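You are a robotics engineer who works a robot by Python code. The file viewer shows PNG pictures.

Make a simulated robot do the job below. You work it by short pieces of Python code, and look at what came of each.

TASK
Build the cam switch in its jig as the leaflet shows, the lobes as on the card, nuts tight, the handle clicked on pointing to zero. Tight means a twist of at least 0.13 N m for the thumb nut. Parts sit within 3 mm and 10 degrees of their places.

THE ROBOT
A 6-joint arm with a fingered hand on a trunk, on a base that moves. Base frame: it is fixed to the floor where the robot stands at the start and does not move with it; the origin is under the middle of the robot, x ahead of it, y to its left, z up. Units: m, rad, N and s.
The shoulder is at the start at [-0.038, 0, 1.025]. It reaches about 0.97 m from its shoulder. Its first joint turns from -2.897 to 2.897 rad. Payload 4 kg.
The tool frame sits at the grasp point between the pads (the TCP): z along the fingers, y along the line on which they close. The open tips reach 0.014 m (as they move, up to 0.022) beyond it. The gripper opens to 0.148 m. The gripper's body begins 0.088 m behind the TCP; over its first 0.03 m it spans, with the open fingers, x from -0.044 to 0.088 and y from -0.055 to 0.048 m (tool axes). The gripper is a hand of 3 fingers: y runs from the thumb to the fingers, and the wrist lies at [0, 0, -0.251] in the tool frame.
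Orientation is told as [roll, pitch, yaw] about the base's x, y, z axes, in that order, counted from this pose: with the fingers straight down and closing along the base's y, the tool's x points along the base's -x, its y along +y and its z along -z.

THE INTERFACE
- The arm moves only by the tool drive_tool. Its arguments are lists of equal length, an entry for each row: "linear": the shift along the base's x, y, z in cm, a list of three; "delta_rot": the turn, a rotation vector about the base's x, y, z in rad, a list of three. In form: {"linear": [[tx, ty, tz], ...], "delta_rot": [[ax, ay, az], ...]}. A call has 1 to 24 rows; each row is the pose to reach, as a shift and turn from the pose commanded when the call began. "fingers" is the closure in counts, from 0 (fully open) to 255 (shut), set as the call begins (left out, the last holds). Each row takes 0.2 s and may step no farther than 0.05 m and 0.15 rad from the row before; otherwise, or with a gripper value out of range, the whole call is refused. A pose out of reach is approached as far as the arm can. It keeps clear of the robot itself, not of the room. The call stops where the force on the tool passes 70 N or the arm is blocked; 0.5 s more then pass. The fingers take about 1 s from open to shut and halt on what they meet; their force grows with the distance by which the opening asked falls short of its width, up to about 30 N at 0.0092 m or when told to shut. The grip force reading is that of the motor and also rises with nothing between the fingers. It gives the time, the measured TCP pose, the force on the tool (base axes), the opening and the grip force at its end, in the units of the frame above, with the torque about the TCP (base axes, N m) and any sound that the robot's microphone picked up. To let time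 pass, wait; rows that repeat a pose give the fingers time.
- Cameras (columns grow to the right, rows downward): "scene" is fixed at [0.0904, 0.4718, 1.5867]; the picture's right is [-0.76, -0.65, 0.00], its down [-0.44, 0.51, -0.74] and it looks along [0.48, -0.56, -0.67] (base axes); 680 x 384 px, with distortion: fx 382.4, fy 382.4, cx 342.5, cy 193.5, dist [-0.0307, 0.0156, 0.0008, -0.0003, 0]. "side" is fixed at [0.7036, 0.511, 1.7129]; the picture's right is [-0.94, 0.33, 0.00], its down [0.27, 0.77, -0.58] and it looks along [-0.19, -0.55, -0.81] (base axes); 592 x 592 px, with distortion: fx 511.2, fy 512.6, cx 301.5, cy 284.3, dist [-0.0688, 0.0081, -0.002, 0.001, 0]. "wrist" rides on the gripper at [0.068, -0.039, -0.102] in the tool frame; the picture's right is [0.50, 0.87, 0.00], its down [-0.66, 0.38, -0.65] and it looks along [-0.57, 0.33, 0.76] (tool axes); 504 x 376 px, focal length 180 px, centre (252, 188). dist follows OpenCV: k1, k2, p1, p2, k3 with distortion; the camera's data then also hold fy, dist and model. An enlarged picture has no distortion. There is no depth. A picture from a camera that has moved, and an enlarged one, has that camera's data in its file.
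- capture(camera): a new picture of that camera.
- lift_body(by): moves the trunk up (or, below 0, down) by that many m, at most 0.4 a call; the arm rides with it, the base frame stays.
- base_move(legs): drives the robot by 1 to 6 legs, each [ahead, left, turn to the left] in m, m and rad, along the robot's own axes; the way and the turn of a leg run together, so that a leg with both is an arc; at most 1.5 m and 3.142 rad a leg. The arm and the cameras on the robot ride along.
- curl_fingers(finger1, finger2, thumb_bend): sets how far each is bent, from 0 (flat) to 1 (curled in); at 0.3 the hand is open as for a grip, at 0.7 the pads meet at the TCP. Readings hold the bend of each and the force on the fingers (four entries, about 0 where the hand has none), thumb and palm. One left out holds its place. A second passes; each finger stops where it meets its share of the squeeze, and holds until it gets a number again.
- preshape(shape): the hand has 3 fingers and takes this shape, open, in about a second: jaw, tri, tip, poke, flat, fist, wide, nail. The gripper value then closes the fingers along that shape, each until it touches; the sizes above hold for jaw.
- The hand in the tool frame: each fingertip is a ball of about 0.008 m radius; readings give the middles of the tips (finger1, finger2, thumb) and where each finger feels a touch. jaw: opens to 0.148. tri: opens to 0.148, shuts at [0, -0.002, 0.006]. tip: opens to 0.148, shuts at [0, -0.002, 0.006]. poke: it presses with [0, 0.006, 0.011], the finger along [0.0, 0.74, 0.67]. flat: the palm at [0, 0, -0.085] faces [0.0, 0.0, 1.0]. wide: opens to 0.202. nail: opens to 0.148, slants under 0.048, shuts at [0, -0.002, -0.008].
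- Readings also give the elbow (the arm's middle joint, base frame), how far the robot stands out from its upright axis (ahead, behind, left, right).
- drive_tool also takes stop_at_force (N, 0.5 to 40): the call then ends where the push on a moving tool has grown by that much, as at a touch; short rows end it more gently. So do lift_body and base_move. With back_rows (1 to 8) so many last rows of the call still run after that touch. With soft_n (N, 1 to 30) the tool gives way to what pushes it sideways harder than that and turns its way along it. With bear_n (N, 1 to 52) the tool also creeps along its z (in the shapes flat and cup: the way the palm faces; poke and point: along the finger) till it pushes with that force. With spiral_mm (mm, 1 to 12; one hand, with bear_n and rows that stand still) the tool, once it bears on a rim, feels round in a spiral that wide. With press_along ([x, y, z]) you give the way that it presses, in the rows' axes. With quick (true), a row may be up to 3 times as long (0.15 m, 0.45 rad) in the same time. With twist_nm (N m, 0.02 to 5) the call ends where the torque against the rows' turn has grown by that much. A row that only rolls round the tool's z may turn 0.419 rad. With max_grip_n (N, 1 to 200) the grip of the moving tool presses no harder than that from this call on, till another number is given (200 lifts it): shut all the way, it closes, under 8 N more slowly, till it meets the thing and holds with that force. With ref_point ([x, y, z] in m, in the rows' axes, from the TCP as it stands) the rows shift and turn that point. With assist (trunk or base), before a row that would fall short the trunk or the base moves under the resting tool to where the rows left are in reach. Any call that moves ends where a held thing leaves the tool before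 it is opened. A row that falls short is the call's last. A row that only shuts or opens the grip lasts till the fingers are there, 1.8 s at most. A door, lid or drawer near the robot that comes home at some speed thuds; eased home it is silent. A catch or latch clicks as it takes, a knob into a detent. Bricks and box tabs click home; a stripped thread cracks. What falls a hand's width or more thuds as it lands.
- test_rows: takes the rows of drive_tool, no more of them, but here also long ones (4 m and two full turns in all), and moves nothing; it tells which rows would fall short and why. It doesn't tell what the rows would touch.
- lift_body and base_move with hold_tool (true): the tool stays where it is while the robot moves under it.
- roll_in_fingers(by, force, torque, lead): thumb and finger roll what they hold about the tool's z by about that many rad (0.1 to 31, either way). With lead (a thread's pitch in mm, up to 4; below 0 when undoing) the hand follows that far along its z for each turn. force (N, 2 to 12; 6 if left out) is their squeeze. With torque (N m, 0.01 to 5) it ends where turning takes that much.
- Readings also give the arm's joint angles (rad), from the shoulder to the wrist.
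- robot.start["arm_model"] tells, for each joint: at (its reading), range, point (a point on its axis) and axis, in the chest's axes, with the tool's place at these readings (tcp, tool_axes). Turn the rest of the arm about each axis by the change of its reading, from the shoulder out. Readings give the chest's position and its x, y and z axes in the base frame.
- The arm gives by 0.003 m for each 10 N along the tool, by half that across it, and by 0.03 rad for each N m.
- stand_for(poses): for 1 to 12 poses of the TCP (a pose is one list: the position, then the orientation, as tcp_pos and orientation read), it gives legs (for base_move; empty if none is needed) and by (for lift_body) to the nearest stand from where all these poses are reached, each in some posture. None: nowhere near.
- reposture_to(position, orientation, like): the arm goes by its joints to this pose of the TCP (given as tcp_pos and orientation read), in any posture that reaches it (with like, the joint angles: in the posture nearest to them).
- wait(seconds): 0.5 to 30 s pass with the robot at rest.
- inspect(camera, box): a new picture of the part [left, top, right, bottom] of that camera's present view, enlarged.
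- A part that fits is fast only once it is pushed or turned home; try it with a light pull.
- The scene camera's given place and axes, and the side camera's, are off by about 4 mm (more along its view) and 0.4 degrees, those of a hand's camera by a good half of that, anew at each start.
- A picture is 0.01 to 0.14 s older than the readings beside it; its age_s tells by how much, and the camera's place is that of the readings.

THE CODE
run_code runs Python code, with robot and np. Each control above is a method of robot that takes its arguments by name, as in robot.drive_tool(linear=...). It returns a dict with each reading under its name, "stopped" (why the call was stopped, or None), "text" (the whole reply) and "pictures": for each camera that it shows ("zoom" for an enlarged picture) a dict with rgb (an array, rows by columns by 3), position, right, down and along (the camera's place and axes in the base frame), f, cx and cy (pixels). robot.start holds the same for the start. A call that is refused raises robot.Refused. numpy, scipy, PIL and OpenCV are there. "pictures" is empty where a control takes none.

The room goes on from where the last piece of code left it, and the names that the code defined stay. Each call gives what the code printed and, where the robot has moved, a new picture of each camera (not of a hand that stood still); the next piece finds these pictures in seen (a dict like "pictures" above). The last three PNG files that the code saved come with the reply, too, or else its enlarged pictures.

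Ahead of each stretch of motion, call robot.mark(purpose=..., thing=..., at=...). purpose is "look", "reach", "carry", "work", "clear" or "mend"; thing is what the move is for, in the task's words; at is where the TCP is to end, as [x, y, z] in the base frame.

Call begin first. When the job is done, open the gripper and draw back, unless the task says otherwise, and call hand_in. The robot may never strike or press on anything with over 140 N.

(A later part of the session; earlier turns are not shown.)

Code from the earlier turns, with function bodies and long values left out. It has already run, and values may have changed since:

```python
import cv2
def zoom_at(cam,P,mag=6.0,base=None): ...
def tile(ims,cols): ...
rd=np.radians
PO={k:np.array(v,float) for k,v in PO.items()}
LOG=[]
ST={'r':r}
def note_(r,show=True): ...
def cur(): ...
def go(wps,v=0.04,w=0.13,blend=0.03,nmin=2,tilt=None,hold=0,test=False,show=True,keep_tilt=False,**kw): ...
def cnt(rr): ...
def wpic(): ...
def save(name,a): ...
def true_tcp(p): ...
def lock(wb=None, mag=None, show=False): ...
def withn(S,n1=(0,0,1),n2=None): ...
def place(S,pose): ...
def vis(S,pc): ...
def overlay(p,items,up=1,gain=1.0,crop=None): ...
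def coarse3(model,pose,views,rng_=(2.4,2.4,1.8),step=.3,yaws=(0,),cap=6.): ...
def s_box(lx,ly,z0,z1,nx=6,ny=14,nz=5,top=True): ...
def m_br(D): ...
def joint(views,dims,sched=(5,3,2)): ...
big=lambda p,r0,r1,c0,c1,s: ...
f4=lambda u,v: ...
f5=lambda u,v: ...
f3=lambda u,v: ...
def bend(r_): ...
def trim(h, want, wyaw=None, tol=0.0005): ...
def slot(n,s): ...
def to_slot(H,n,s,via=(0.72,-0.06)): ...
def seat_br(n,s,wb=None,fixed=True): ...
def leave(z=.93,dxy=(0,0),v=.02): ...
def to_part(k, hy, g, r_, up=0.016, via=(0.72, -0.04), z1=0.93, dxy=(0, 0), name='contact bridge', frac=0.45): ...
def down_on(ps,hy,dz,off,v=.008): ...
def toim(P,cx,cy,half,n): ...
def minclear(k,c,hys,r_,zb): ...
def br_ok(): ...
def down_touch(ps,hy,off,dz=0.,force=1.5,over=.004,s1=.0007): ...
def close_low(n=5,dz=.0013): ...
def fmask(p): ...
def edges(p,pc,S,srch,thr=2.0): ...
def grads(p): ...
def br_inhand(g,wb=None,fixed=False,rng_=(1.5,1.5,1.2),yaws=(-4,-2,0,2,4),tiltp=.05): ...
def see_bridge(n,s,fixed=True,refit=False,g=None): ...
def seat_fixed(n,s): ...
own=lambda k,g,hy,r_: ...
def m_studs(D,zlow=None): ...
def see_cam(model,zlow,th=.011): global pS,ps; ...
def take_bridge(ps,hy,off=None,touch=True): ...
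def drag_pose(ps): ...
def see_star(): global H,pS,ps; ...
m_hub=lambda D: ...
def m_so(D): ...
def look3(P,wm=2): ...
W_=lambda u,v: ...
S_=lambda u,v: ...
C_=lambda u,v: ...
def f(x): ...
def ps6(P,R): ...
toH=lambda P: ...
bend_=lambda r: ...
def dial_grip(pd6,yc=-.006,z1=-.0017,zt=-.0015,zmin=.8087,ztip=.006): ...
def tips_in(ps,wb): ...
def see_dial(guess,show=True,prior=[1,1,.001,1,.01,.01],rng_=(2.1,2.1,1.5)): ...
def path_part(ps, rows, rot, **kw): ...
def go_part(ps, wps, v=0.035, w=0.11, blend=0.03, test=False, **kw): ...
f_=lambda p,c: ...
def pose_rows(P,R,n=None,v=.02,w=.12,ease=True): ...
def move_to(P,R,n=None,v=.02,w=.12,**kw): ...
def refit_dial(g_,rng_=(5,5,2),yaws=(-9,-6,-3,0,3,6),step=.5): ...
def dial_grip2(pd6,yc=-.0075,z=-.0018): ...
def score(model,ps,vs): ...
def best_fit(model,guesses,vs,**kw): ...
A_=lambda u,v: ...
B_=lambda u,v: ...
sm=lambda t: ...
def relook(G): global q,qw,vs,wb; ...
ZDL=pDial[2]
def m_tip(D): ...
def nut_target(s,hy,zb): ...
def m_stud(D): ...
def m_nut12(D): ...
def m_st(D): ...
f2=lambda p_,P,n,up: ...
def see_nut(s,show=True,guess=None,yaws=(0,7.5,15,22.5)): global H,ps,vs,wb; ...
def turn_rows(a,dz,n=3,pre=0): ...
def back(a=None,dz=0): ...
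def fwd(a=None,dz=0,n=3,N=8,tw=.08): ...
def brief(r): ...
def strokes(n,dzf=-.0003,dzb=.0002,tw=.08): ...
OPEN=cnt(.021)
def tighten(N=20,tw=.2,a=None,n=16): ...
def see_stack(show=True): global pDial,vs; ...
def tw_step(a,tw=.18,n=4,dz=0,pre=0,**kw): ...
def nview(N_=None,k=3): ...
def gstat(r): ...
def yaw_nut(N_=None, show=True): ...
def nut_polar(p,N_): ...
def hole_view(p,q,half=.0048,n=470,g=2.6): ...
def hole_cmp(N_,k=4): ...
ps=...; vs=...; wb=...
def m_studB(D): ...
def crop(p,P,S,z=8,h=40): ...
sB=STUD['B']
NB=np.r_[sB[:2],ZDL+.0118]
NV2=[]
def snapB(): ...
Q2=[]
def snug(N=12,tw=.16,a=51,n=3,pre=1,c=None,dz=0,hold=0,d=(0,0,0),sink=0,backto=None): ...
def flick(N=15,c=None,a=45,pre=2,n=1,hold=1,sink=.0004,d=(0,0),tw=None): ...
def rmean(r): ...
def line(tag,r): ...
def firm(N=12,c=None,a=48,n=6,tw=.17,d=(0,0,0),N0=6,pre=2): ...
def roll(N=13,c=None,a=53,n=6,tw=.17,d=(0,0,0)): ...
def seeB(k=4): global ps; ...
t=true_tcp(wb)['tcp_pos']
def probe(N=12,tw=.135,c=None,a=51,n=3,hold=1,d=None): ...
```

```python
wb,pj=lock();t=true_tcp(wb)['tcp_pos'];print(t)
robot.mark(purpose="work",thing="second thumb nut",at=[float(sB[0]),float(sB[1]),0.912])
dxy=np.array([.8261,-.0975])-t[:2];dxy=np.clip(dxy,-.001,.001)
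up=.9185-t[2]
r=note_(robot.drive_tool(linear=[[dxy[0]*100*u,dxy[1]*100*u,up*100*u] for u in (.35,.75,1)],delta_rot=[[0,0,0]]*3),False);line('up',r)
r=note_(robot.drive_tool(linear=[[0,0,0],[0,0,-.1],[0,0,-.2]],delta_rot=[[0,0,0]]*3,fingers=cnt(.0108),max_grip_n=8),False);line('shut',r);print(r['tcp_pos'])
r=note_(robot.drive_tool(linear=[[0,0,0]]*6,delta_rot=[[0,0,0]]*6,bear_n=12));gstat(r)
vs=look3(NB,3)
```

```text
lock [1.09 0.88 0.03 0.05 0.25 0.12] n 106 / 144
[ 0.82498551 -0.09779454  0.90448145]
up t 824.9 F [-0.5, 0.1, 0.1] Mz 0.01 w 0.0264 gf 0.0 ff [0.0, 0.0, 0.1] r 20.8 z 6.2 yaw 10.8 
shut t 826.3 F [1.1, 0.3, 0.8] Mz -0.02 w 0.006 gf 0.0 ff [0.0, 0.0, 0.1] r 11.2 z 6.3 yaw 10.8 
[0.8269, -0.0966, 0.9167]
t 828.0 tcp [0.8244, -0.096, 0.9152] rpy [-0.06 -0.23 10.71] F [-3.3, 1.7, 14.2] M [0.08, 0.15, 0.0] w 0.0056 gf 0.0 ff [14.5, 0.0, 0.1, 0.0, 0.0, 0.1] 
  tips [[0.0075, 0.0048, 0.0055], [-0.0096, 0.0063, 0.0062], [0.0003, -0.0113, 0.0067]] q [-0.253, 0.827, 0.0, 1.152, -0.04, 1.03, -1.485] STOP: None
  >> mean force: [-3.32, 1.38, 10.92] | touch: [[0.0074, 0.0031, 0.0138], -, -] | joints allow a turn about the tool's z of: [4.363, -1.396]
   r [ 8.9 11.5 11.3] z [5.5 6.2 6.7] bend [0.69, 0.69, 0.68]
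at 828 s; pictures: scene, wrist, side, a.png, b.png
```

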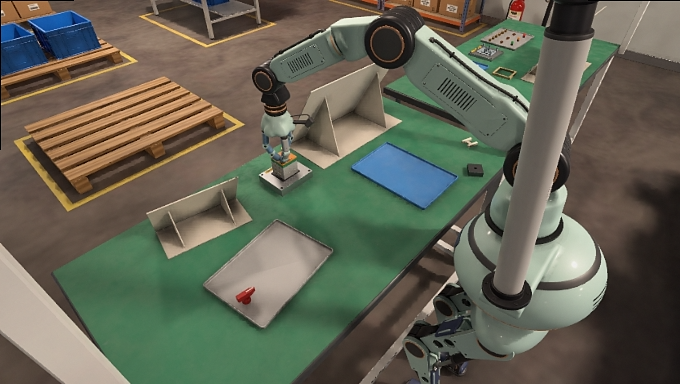

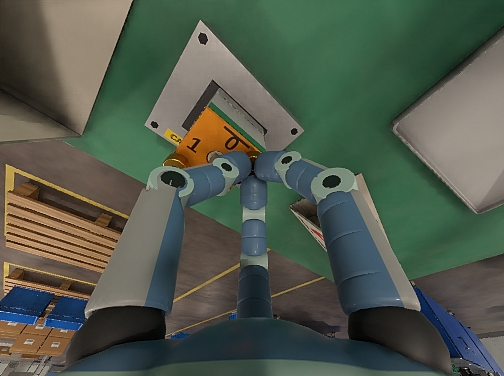

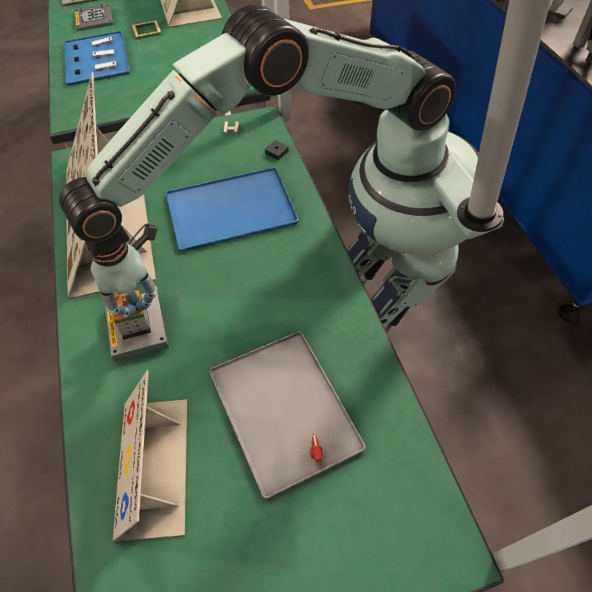

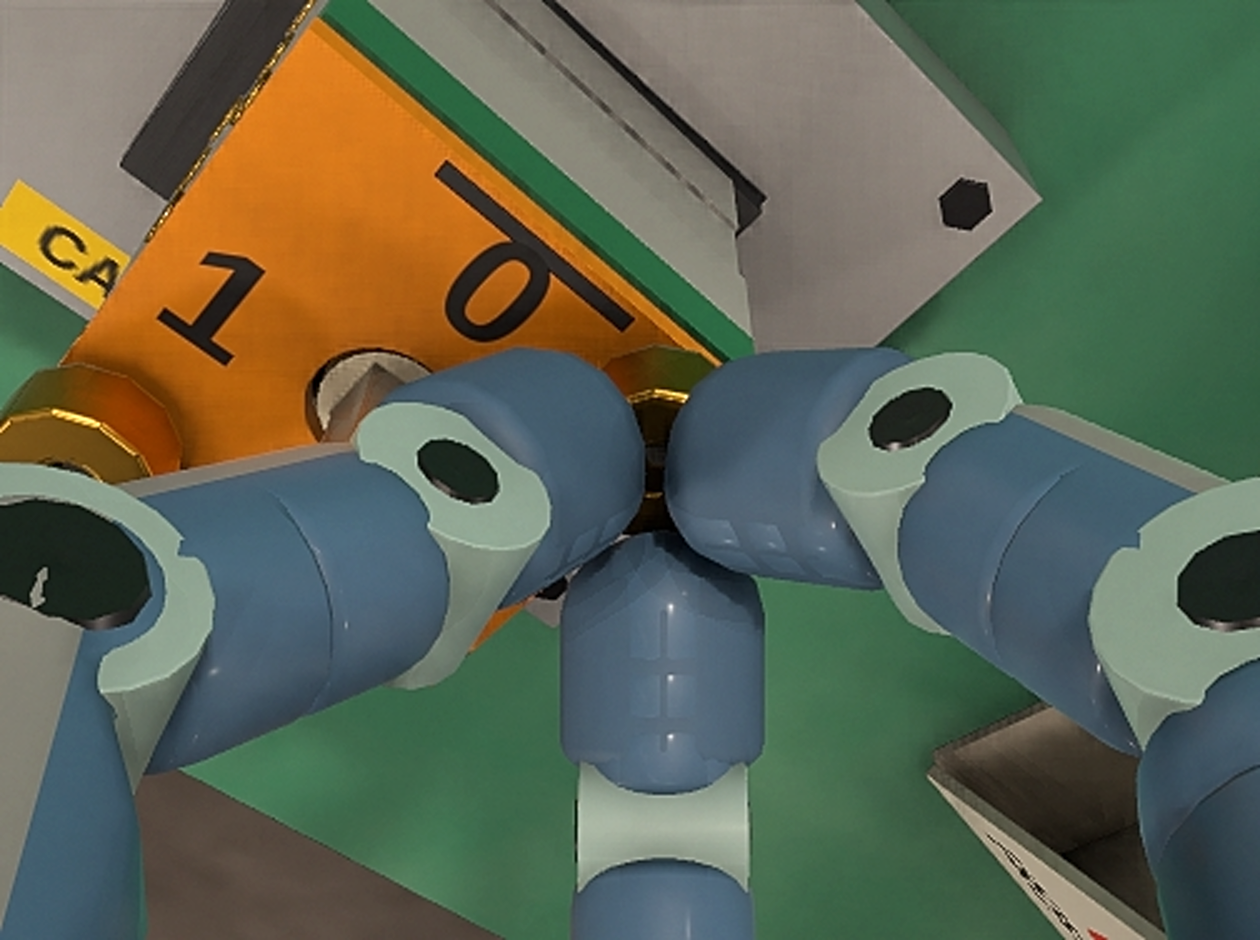

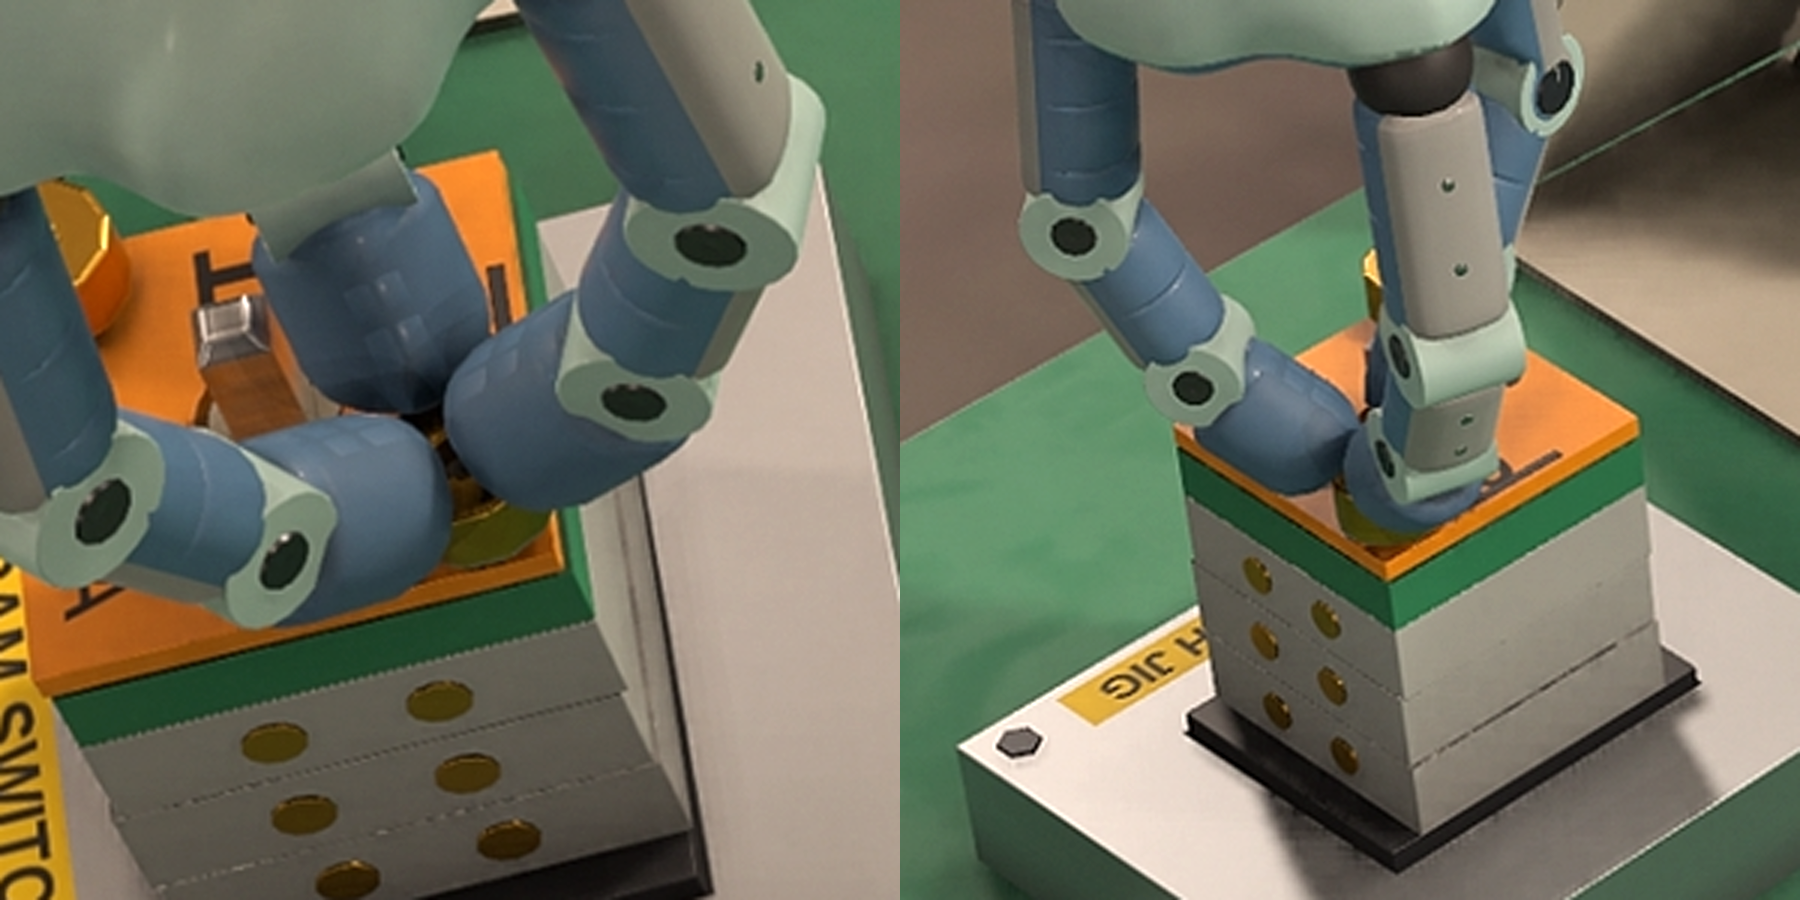

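```python
r=note_(robot.drive_tool(linear=[[0,0,0]]*5,delta_rot=[[0,0,0]]*5,bear_n=24));gstat(r)
vs=look3(NB,3)
```

```text
t 829.5 tcp [0.8246, -0.0958, 0.9144] rpy [-0.06 -0.23 10.71] F [-6.2, 1.6, 24.5] M [0.09, 0.25, 0.01] w 0.0058 gf 0.0 ff [24.5, 0.0, 0.0, 0.0, 0.1, 0.0] 
  tips [[0.0075, 0.0048, 0.0055], [-0.0096, 0.0063, 0.0062], [0.0003, -0.0113, 0.0067]] q [-0.253, 0.831, 0.0, 1.148, -0.038, 1.03, -1.487] STOP: None
  >> mean force: [-5.48, 1.76, 21.81] | touch: [[0.0076, 0.0031, 0.0144], -, -] | joints allow a turn about the tool's z of: [4.363, -1.396]
   r [ 8.9 11.5 11.3] z [5.5 6.2 6.7] bend [0.7, 0.68, 0.68]
at 830 s; pictures: scene, wrist, side, a.png, b.png
```

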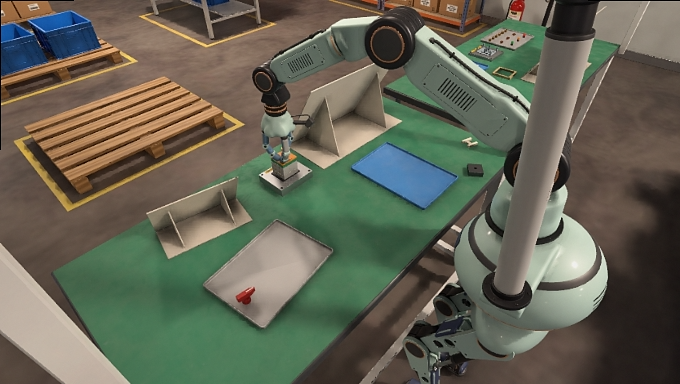

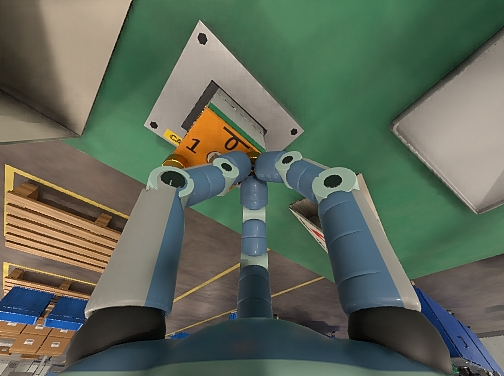

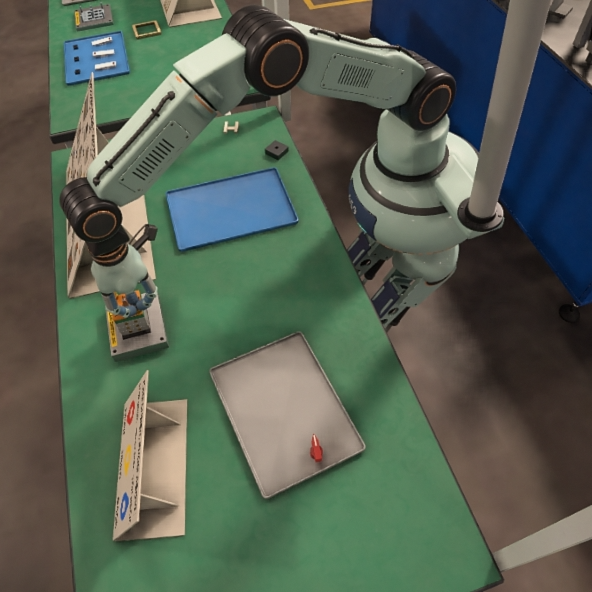

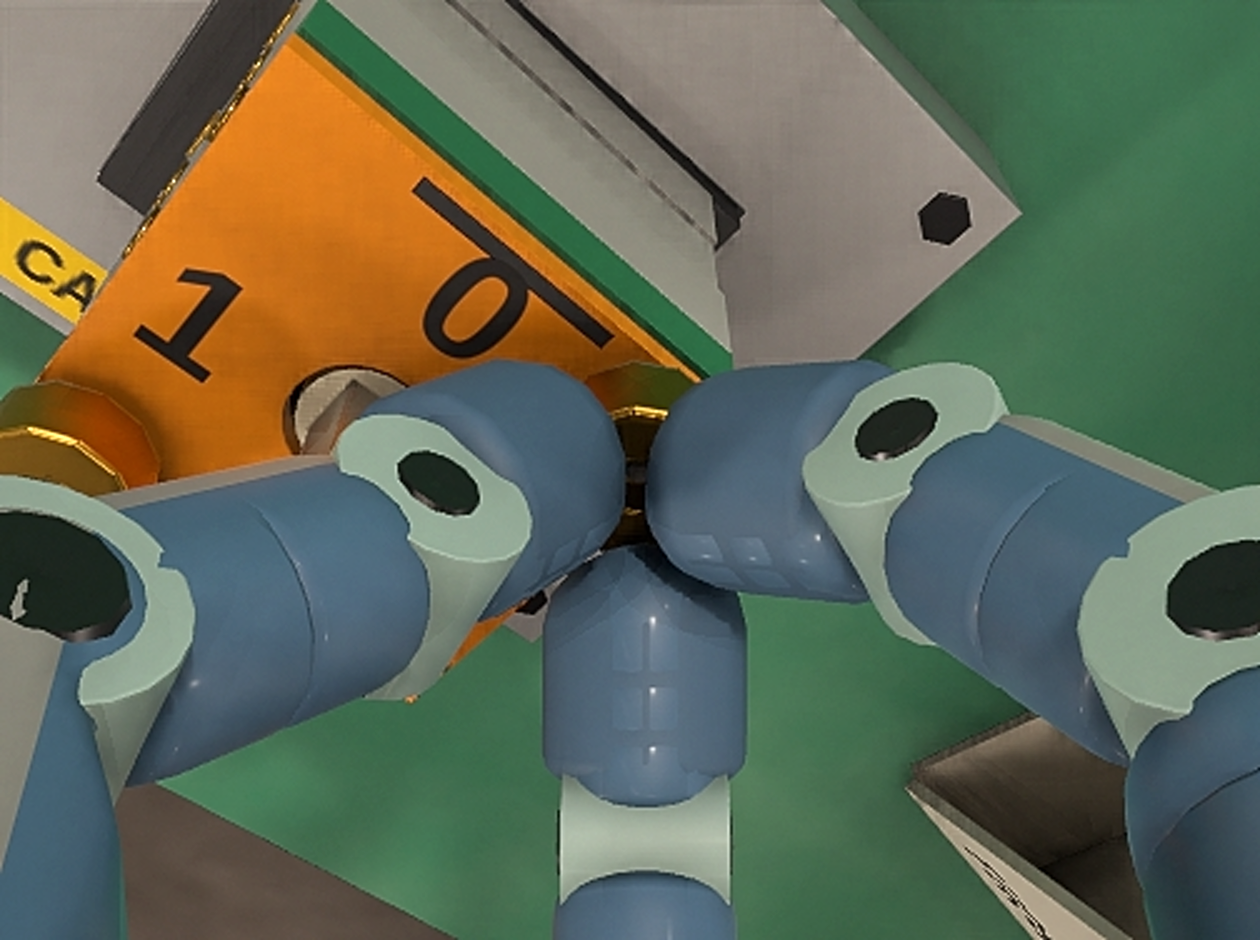

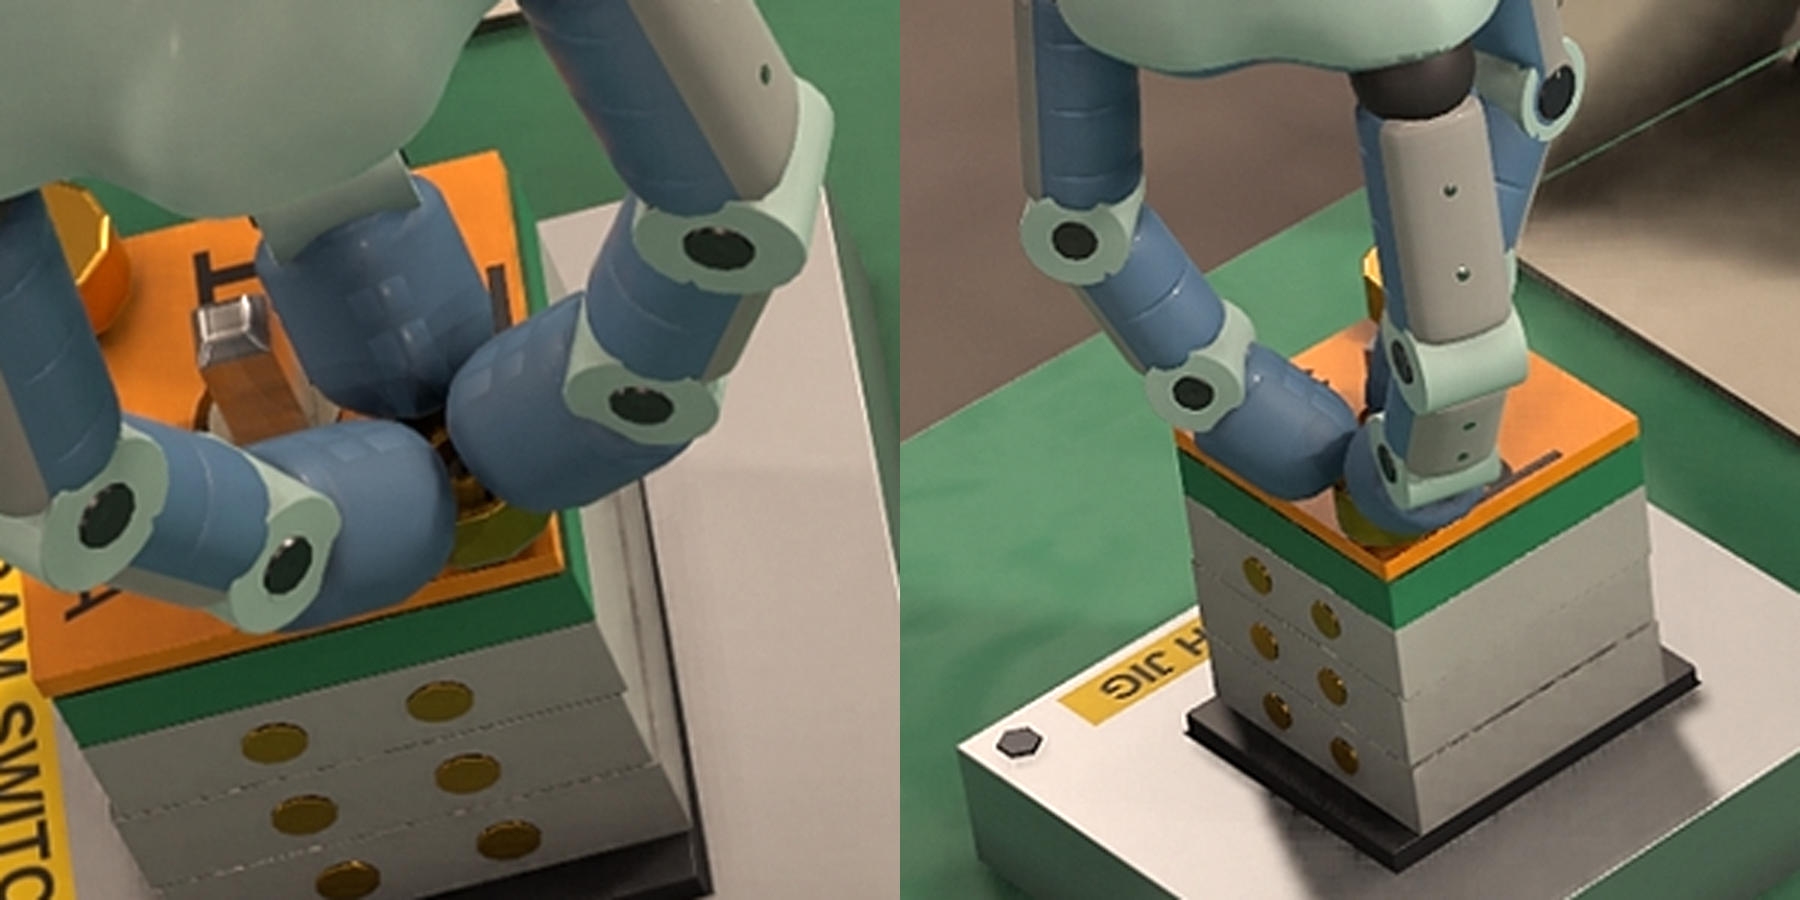

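```python
for l in LOG:
    if l['shape']=='nail':
        T=np.array(l['fingertips']);C=l.get('touch')
        print(l['clock'],l['tcp_pos'],'Fz',l['contact_force'][2],'w',l['grip_width'],'gf',l['grip_force'],[l['finger forces'][i] for i in(0,1,4)],'r',(np.hypot(T[:,0],T[:,1]).mean()*1e3).round(1),'z',(T[:,2].mean()*1e3).round(1),'touch',None if C is None else [None if c is None else (round(np.hypot(c[0],c[1])*1e3,1),round(c[2]*1e3,1)) for c in C],(l['stopped'] or '')[:30])
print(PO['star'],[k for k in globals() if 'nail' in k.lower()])
```

```text
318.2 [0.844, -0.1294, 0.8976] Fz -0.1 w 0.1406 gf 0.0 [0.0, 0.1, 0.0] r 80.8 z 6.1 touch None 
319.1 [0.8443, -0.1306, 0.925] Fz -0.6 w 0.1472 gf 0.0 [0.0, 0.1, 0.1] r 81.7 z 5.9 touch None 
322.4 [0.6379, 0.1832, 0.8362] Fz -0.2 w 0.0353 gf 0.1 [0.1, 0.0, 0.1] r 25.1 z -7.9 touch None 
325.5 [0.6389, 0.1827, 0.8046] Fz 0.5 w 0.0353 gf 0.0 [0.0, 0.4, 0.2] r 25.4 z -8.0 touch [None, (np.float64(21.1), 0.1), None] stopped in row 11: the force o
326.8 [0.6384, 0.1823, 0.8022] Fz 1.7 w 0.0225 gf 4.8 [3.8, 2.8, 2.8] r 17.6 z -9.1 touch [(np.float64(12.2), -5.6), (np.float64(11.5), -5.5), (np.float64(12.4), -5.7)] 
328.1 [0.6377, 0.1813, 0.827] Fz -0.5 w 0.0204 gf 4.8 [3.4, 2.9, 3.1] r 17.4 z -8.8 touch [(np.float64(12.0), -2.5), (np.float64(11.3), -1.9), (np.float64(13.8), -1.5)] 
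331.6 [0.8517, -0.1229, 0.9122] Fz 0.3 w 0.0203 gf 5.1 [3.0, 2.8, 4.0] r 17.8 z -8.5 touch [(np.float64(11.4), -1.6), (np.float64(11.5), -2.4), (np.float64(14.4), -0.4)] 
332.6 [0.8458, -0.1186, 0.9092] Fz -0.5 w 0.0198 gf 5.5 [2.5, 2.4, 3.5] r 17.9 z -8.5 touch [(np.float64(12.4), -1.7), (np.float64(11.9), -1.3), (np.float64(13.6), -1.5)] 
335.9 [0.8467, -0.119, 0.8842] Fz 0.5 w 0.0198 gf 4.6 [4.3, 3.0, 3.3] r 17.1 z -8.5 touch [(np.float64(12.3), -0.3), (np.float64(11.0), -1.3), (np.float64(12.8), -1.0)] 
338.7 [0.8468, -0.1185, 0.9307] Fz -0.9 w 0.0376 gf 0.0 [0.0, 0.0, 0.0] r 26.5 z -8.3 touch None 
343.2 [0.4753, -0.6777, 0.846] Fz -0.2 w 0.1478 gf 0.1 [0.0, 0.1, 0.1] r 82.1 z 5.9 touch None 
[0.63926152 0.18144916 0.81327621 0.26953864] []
at 830 s; pictures: none, as the robot has not moved
```

```python
robot.mark(purpose="reach",thing="second thumb nut",at=[float(sB[0]),float(sB[1]),float(ZDL+.0025)])
r=note_(robot.drive_tool(linear=[[0,0,z] for z in (.4,1.0,1.7,2.4)],delta_rot=[[0,0,rd(a)] for a in (0,0,-4,-9)]),False);ST['yaw']=r['orientation'][2];line('up',r);print(r['tcp_pos'])
if r['tcp_pos'][2]>.926:
    r=note_(robot.preshape(shape='nail'),False)
    wb,pj=lock()
    r=go([[.8260,-.0975,.9235,rd(1.8)]],v=.003,nmin=5,fingers=cnt(.0212),max_grip_n=8,hold=1);gstat(r)
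    see_nut(sB,guess=np.r_[sB[:2],ZDL+.012,0,0,0],yaws=(0,5,10,15,20,25));print(true_tcp(wb))
```

```text
up t 830.8 F [0.0, 0.4, -0.4] Mz -0.01 w 0.0055 gf 0.0 ff [0.0, 0.0, 0.0] r 11.7 z 6.7 yaw 1.8 
[0.8271, -0.0966, 0.9267]
lock [-0.1  -0.71 -0.04 -0.03  0.25  0.03] n 46 / 144
t 835.2 tcp [0.8263, -0.0976, 0.9236] rpy [ 0.06 -0.11  1.83] F [-0.1, 0.3, 0.1] M [-0.01, 0.01, 0.0] w 0.0255 gf 0.2 ff [0.0, 0.0, 0.1, 0.0, 0.1, 0.1] 
  tips [[0.0175, 0.0105, -0.0077], [-0.0178, 0.0102, -0.008], [-0.0003, -0.021, -0.0079]] q [-0.251, 0.813, 0.0, 1.154, -0.038, 1.044, -1.332] STOP: None
  >> joints allow a turn about the tool's z of: [4.189, -1.571]
   r [20.4 20.5 21. ] z [-7.7 -8.  -7.9] bend [0.68, 0.68, 0.56]
lock [-0.26 -0.18 -0.06 -0.06  0.02  0.3 ] n 127 / 144
score 128 in hand [  0.09   0.64 -22.85] nut top - stud tip [-0.28  0.51  3.08] top over dial 11.82 yaw mod 30 15.2 tilt [1.9 1.6]
{'tcp_pos': array([ 0.82597319, -0.09791199,  0.92362488]), 'orientation': array([0.00062123, 0.00048668, 0.03113421])}
at 835 s; pictures: scene, wrist, side, a.png
```

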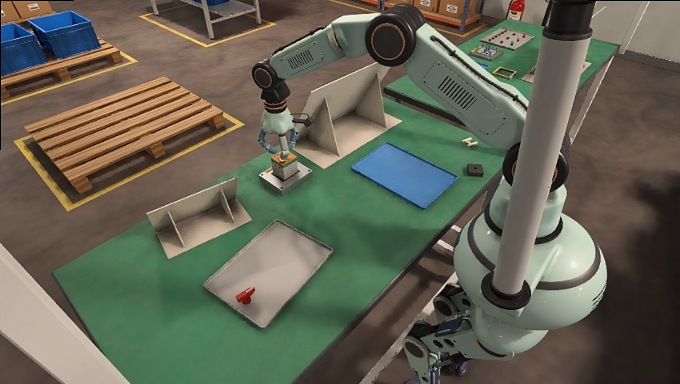

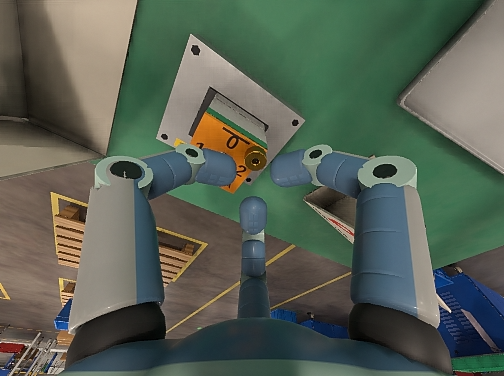

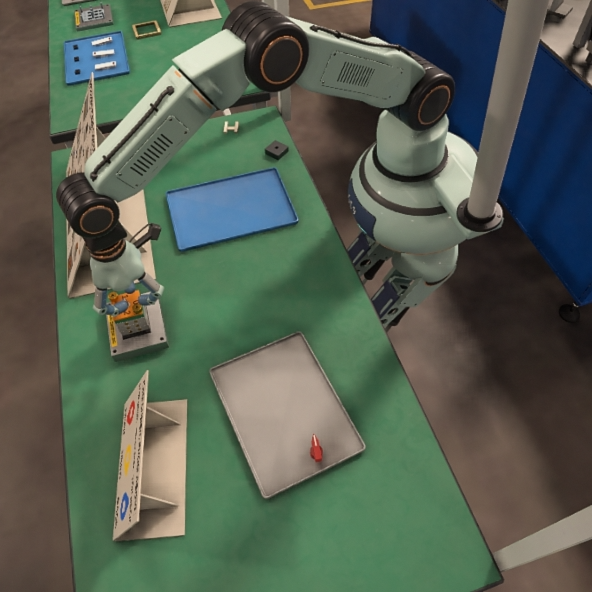

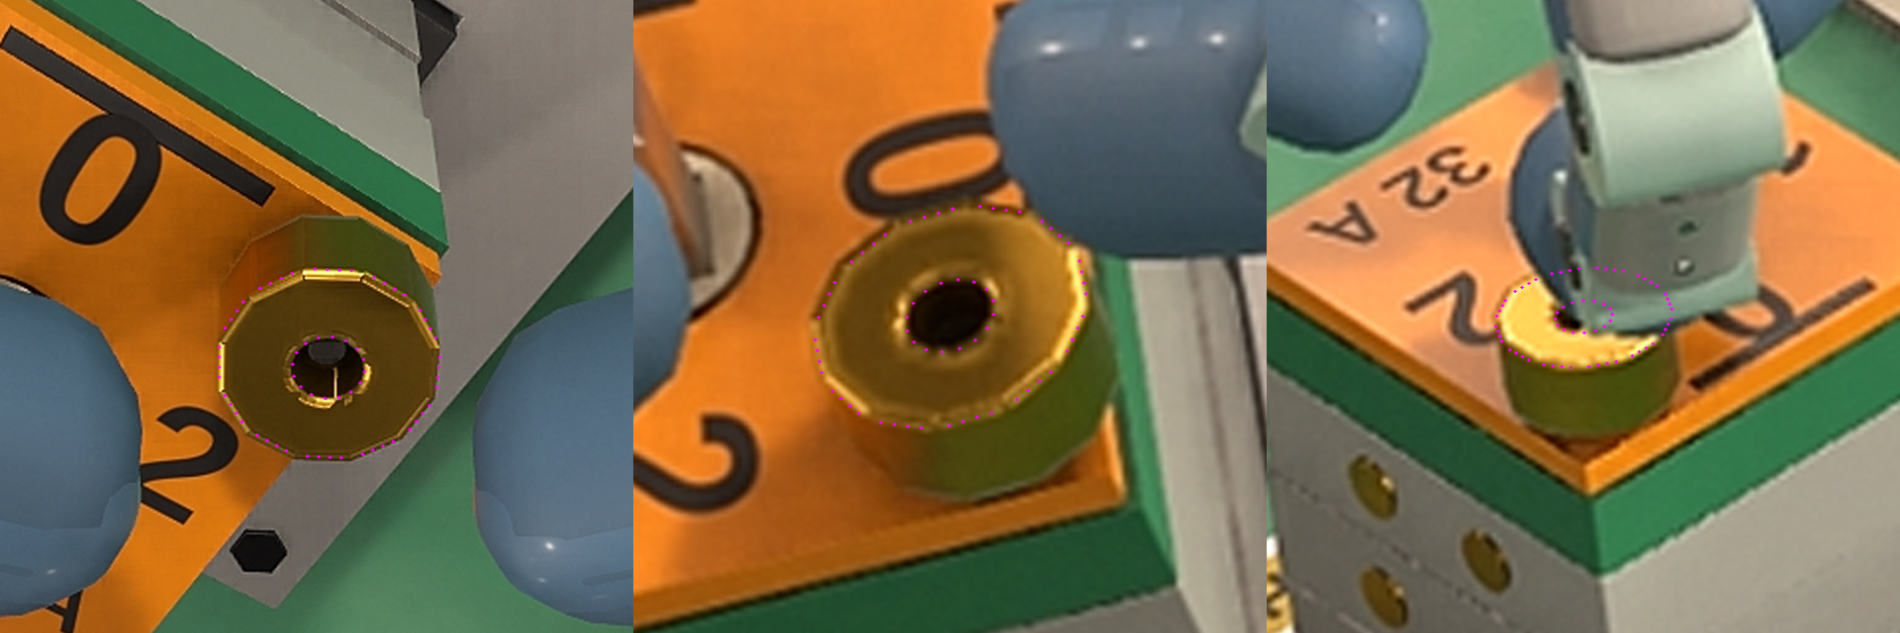

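```python
t=true_tcp(wb)['tcp_pos'];d=np.r_[ps[:2]-t[:2],0];T_=t[2]-(ZDL+.0018)
zs=[.004,.010,.016,.021,.025,T_-.004,T_-.002,T_]
r=note_(robot.drive_tool(linear=[[d[0]*100,d[1]*100,-z*100] for z in zs],delta_rot=[[0,0,0]]*len(zs),stop_at_force=2.5));gstat(r)
wb,pj=lock();print(true_tcp(wb));vs=look3(NB,2)
```

```text
t 837.3 tcp [0.8255, -0.097, 0.8894] rpy [ 0.06 -0.11  1.83] F [0.0, 1.3, -0.3] M [-0.01, 0.04, 0.02] w 0.0255 gf 0.1 ff [0.0, 0.0, 0.0, 0.0, 0.0, 0.1] 
  tips [[0.0175, 0.0105, -0.0077], [-0.0178, 0.0102, -0.008], [-0.0003, -0.021, -0.0079]] q [-0.251, 0.859, 0.0, 1.164, -0.038, 0.988, -1.33] STOP: None
  >> joints allow a turn about the tool's z of: [4.189, -1.571]
   r [20.4 20.5 21. ] z [-7.7 -8.  -7.9] bend [0.68, 0.68, 0.56]
lock [-0.89  0.73  0.13 -0.08  0.05  0.86] n 99 / 144
{'tcp_pos': array([ 0.82585836, -0.0971193 ,  0.89072199]), 'orientation': array([0.00039989, 0.00029505, 0.03122441])}
at 837 s; pictures: scene, wrist, side, a.png, b.png
```

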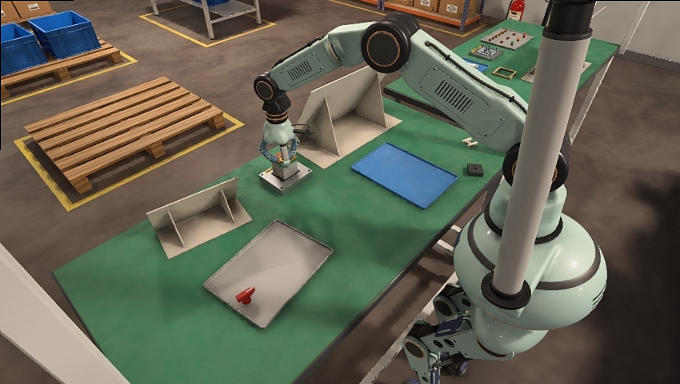

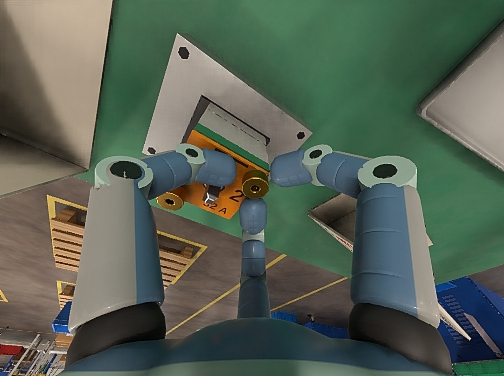

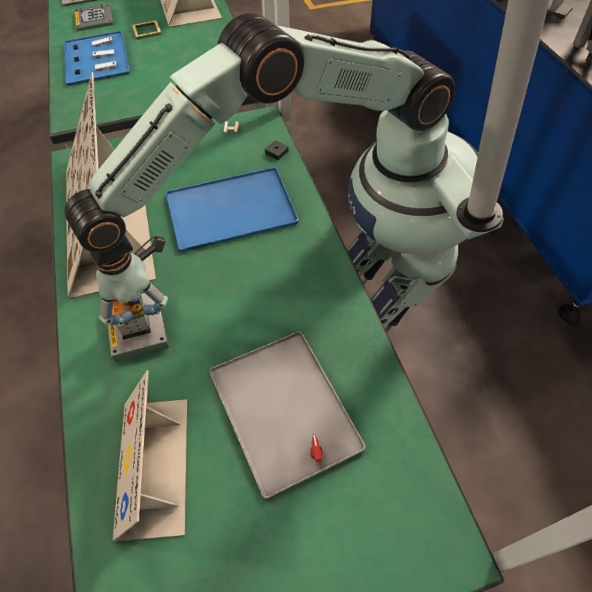

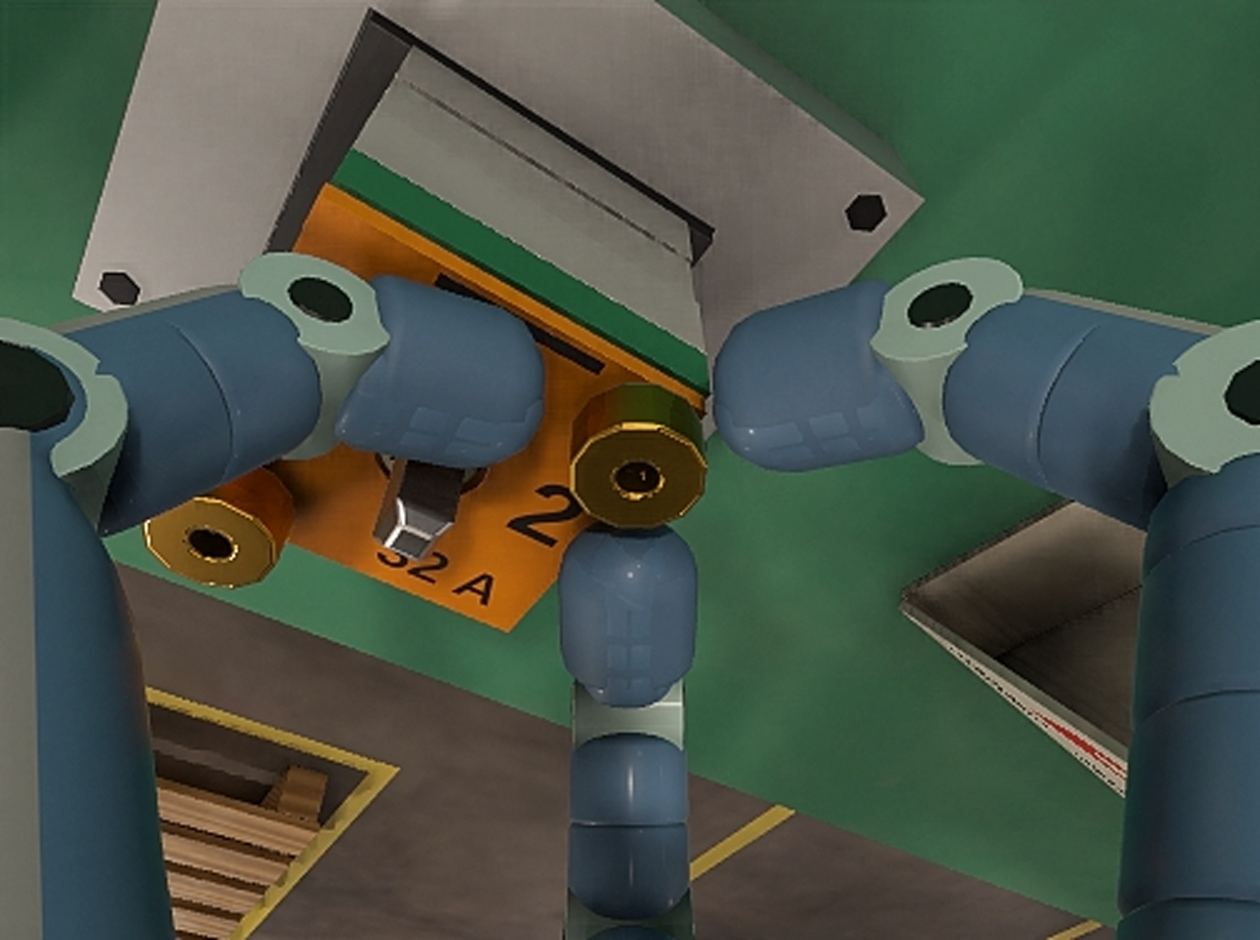

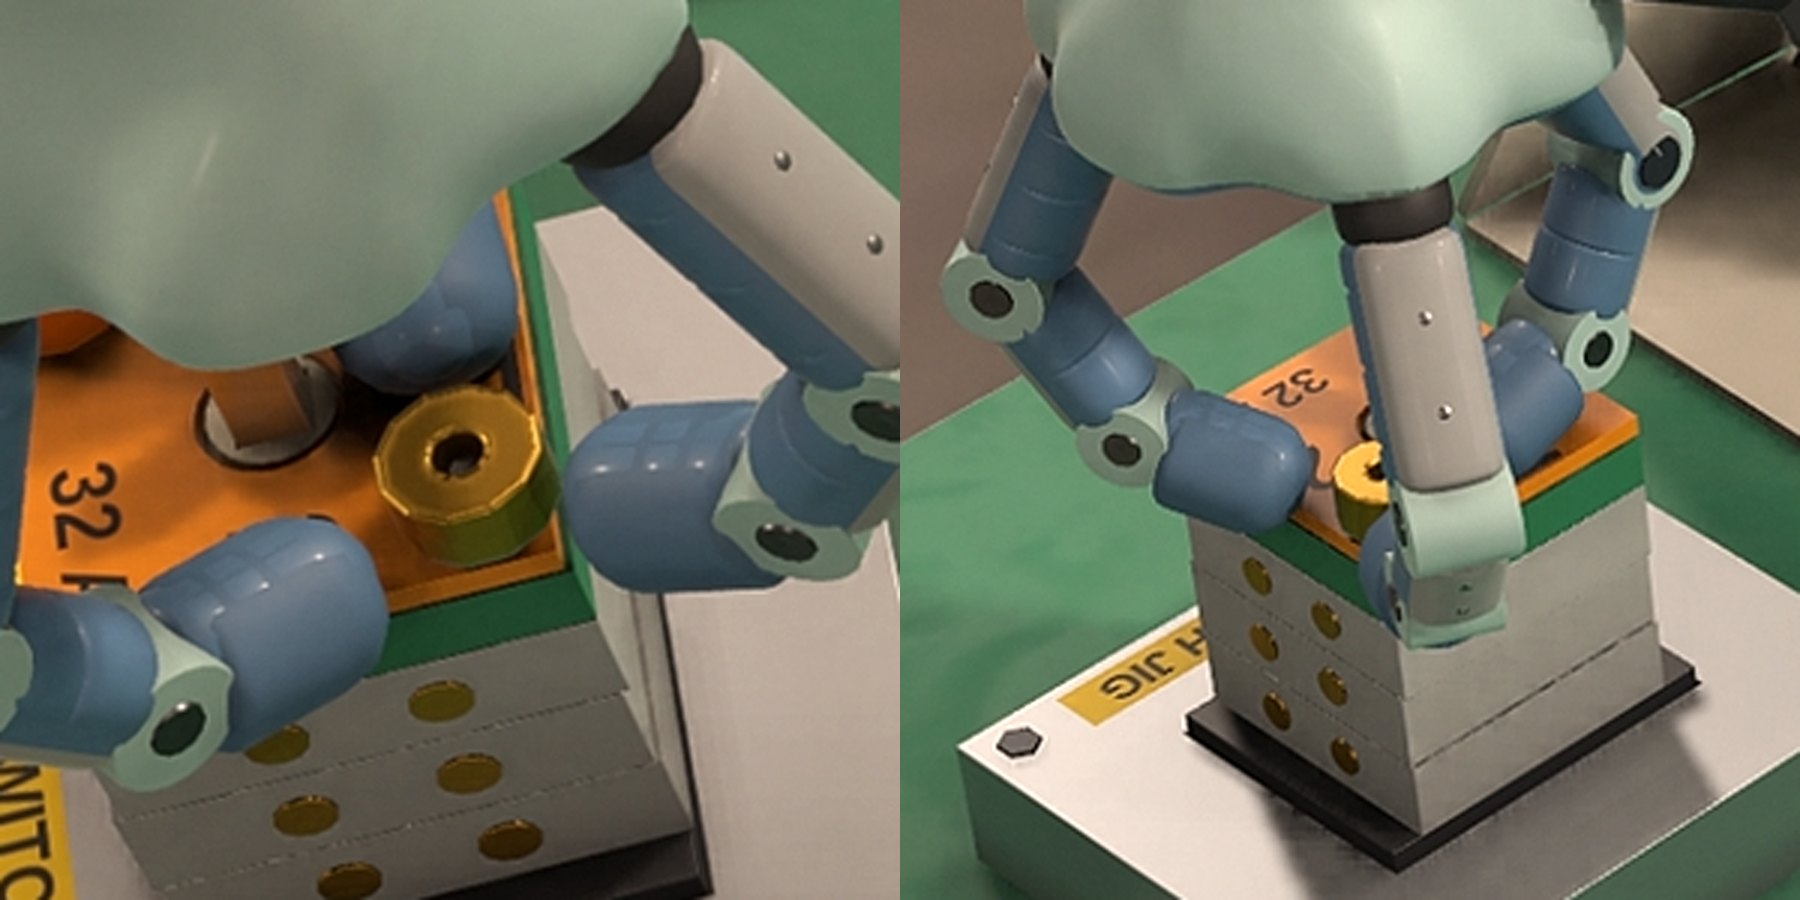

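```python
robot.mark(purpose="work",thing="second thumb nut",at=[float(sB[0]),float(sB[1]),float(ZDL+.0018)])
def tl(r):
    C=r.get('touch');print('     touch r,z',None if C is None else [None if c is None else (float(round(np.hypot(c[0],c[1])*1e3,1)),float(round(c[2]*1e3,1))) for c in C],'M',r['moment'])
def nailturn(N0=12,N=17,a=36,n=6,tw=.17,c=None,rmin=12.6,back=True):
    c=cnt(.0112) if c is None else c;y0=cur()[1][2];turned=0
    r=note_(robot.drive_tool(linear=[[0,0,0]],delta_rot=[[0,0,0]],fingers=c,max_grip_n=N0),False);line('grip',r);tl(r)
    if rmean(r)>rmin and np.hypot(*r['contact_force'][:2])<4:
        r=note_(robot.drive_tool(**turn_rows(-rd(a),0,n,1),max_grip_n=N,twist_nm=tw),False);line('turn',r);tl(r)
        y=r['orientation'][2];y+=2*np.pi*round((y0-y)/(2*np.pi));turned=(y0-y) if r['stopped'] else rd(a)
    b=turned if back else 0
    r2=robot.drive_tool(**turn_rows(b,0,max(1,int(np.ceil(abs(b)/.36))) if b else 0,1),fingers=cnt(.0212))
    ST['yaw']=y0-turned+b;note_(r2,False);brief(r2);return r
r=nailturn()
seeB()
```

```text
grip t 839.1 F [-0.5, -0.2, -0.3] Mz -0.01 w 0.0139 gf 8.5 ff [6.2, 5.4, 5.6] r 14.2 z -8.8 yaw 1.9 
     touch r,z [(9.0, -9.0), (8.4, -9.2), (7.2, -8.8)] M [0.01, 0.0, -0.01]
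turn t 841.0 F [-0.3, -1.2, -0.1] Mz 0.18 w 0.0132 gf 17.3 ff [13.8, 15.7, 14.4] r 13.6 z -9.0 yaw -34.1 
     touch r,z [(8.9, -8.9), (10.0, -9.1), (8.1, -8.7)] M [-0.01, 0.0, 0.18]
t 843.3 z 0.8897 yaw 1.8 F [-0.2, 0.0, -0.5] M [0.04, -0.03, 0.0] ff [0.0, 0.0, 0.0, 0.1, 0.1, 0.0] 
lock [-1.48  0.4   0.47  0.02  0.05  0.05] n 104 / 144
score 113 in hand [-0.36 -0.45 10.36] nut top - stud tip [-0.2   0.6   3.05] top over dial 11.78 yaw mod 30 14.3 tilt [0.2 0.8]
at 843 s; pictures: scene, wrist, side, a.png
```

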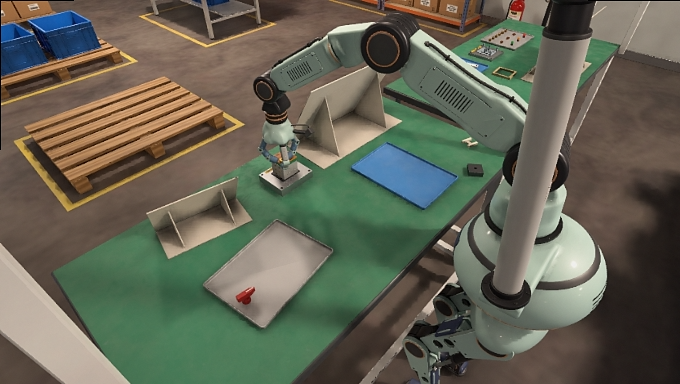

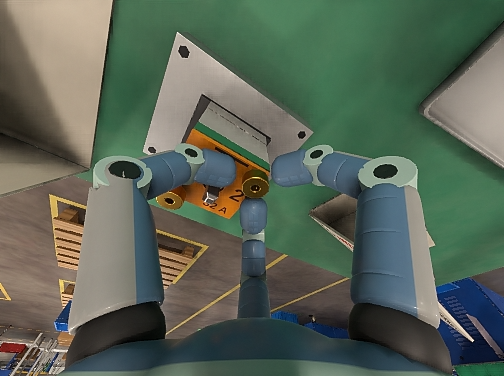

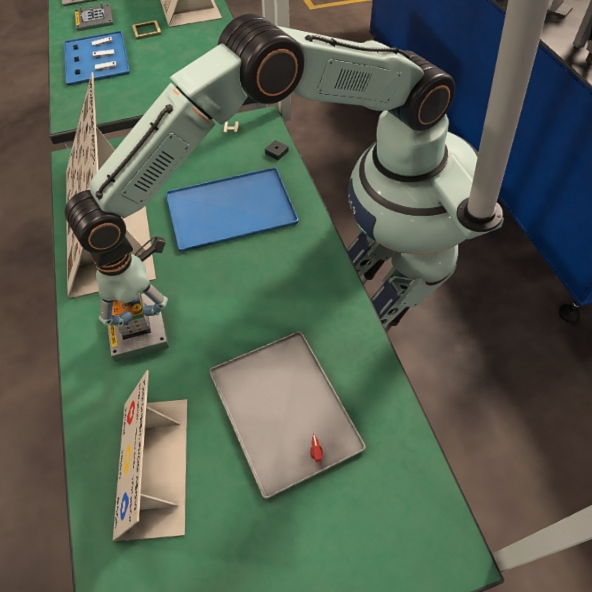

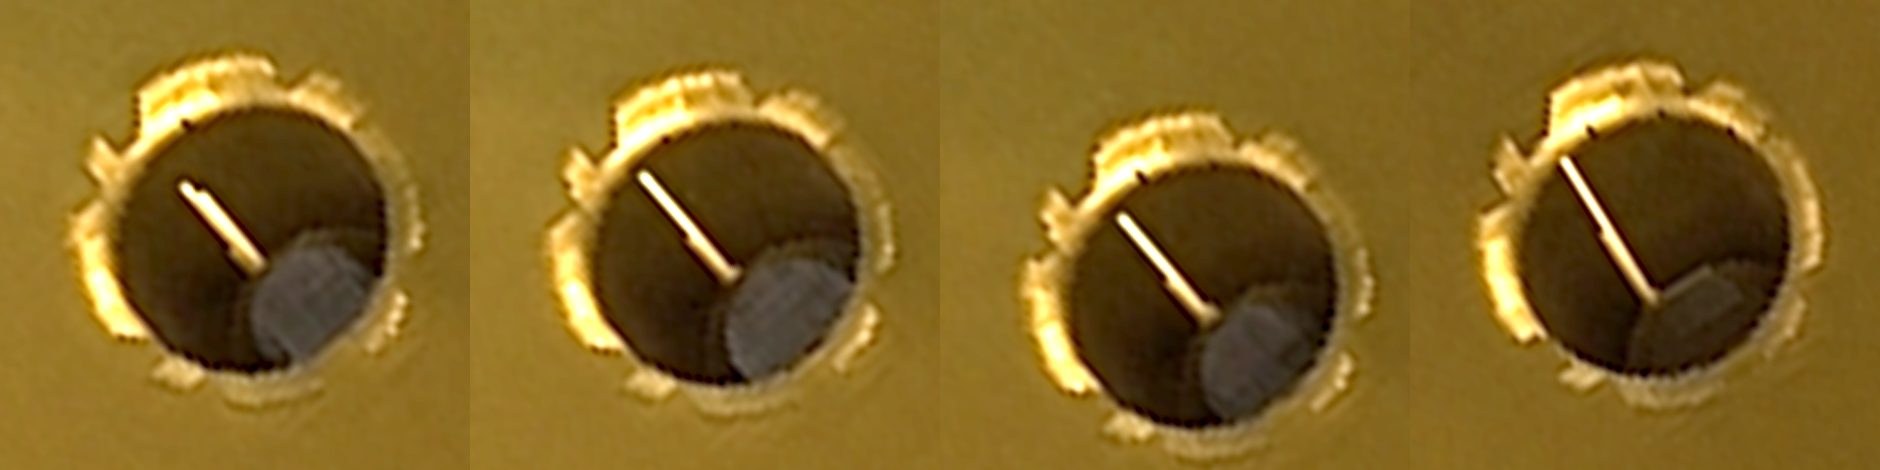

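```python
print(PO['handle'])
hs=zoom_at('side',PO['handle'][:3]);hc=zoom_at('scene',PO['handle'][:3])
save('a.png',tile([hs['rgb'],hc['rgb']],2))
s=robot.capture(camera='side')['pictures']['side'];c=robot.capture(camera='scene')['pictures']['scene']
save('b.png',tile([cv2.resize(s['rgb'],None,fx=1.4,fy=1.4),cv2.resize(c['rgb'],None,fx=1.4,fy=1.4)],2))
print(hs['rgb'].shape,hc['rgb'].shape)
```

```text
[ 0.587       0.2445      0.836      -1.71042267]
(592, 592, 3) (385, 680, 3)
at 843 s; pictures: a.png, b.png
```

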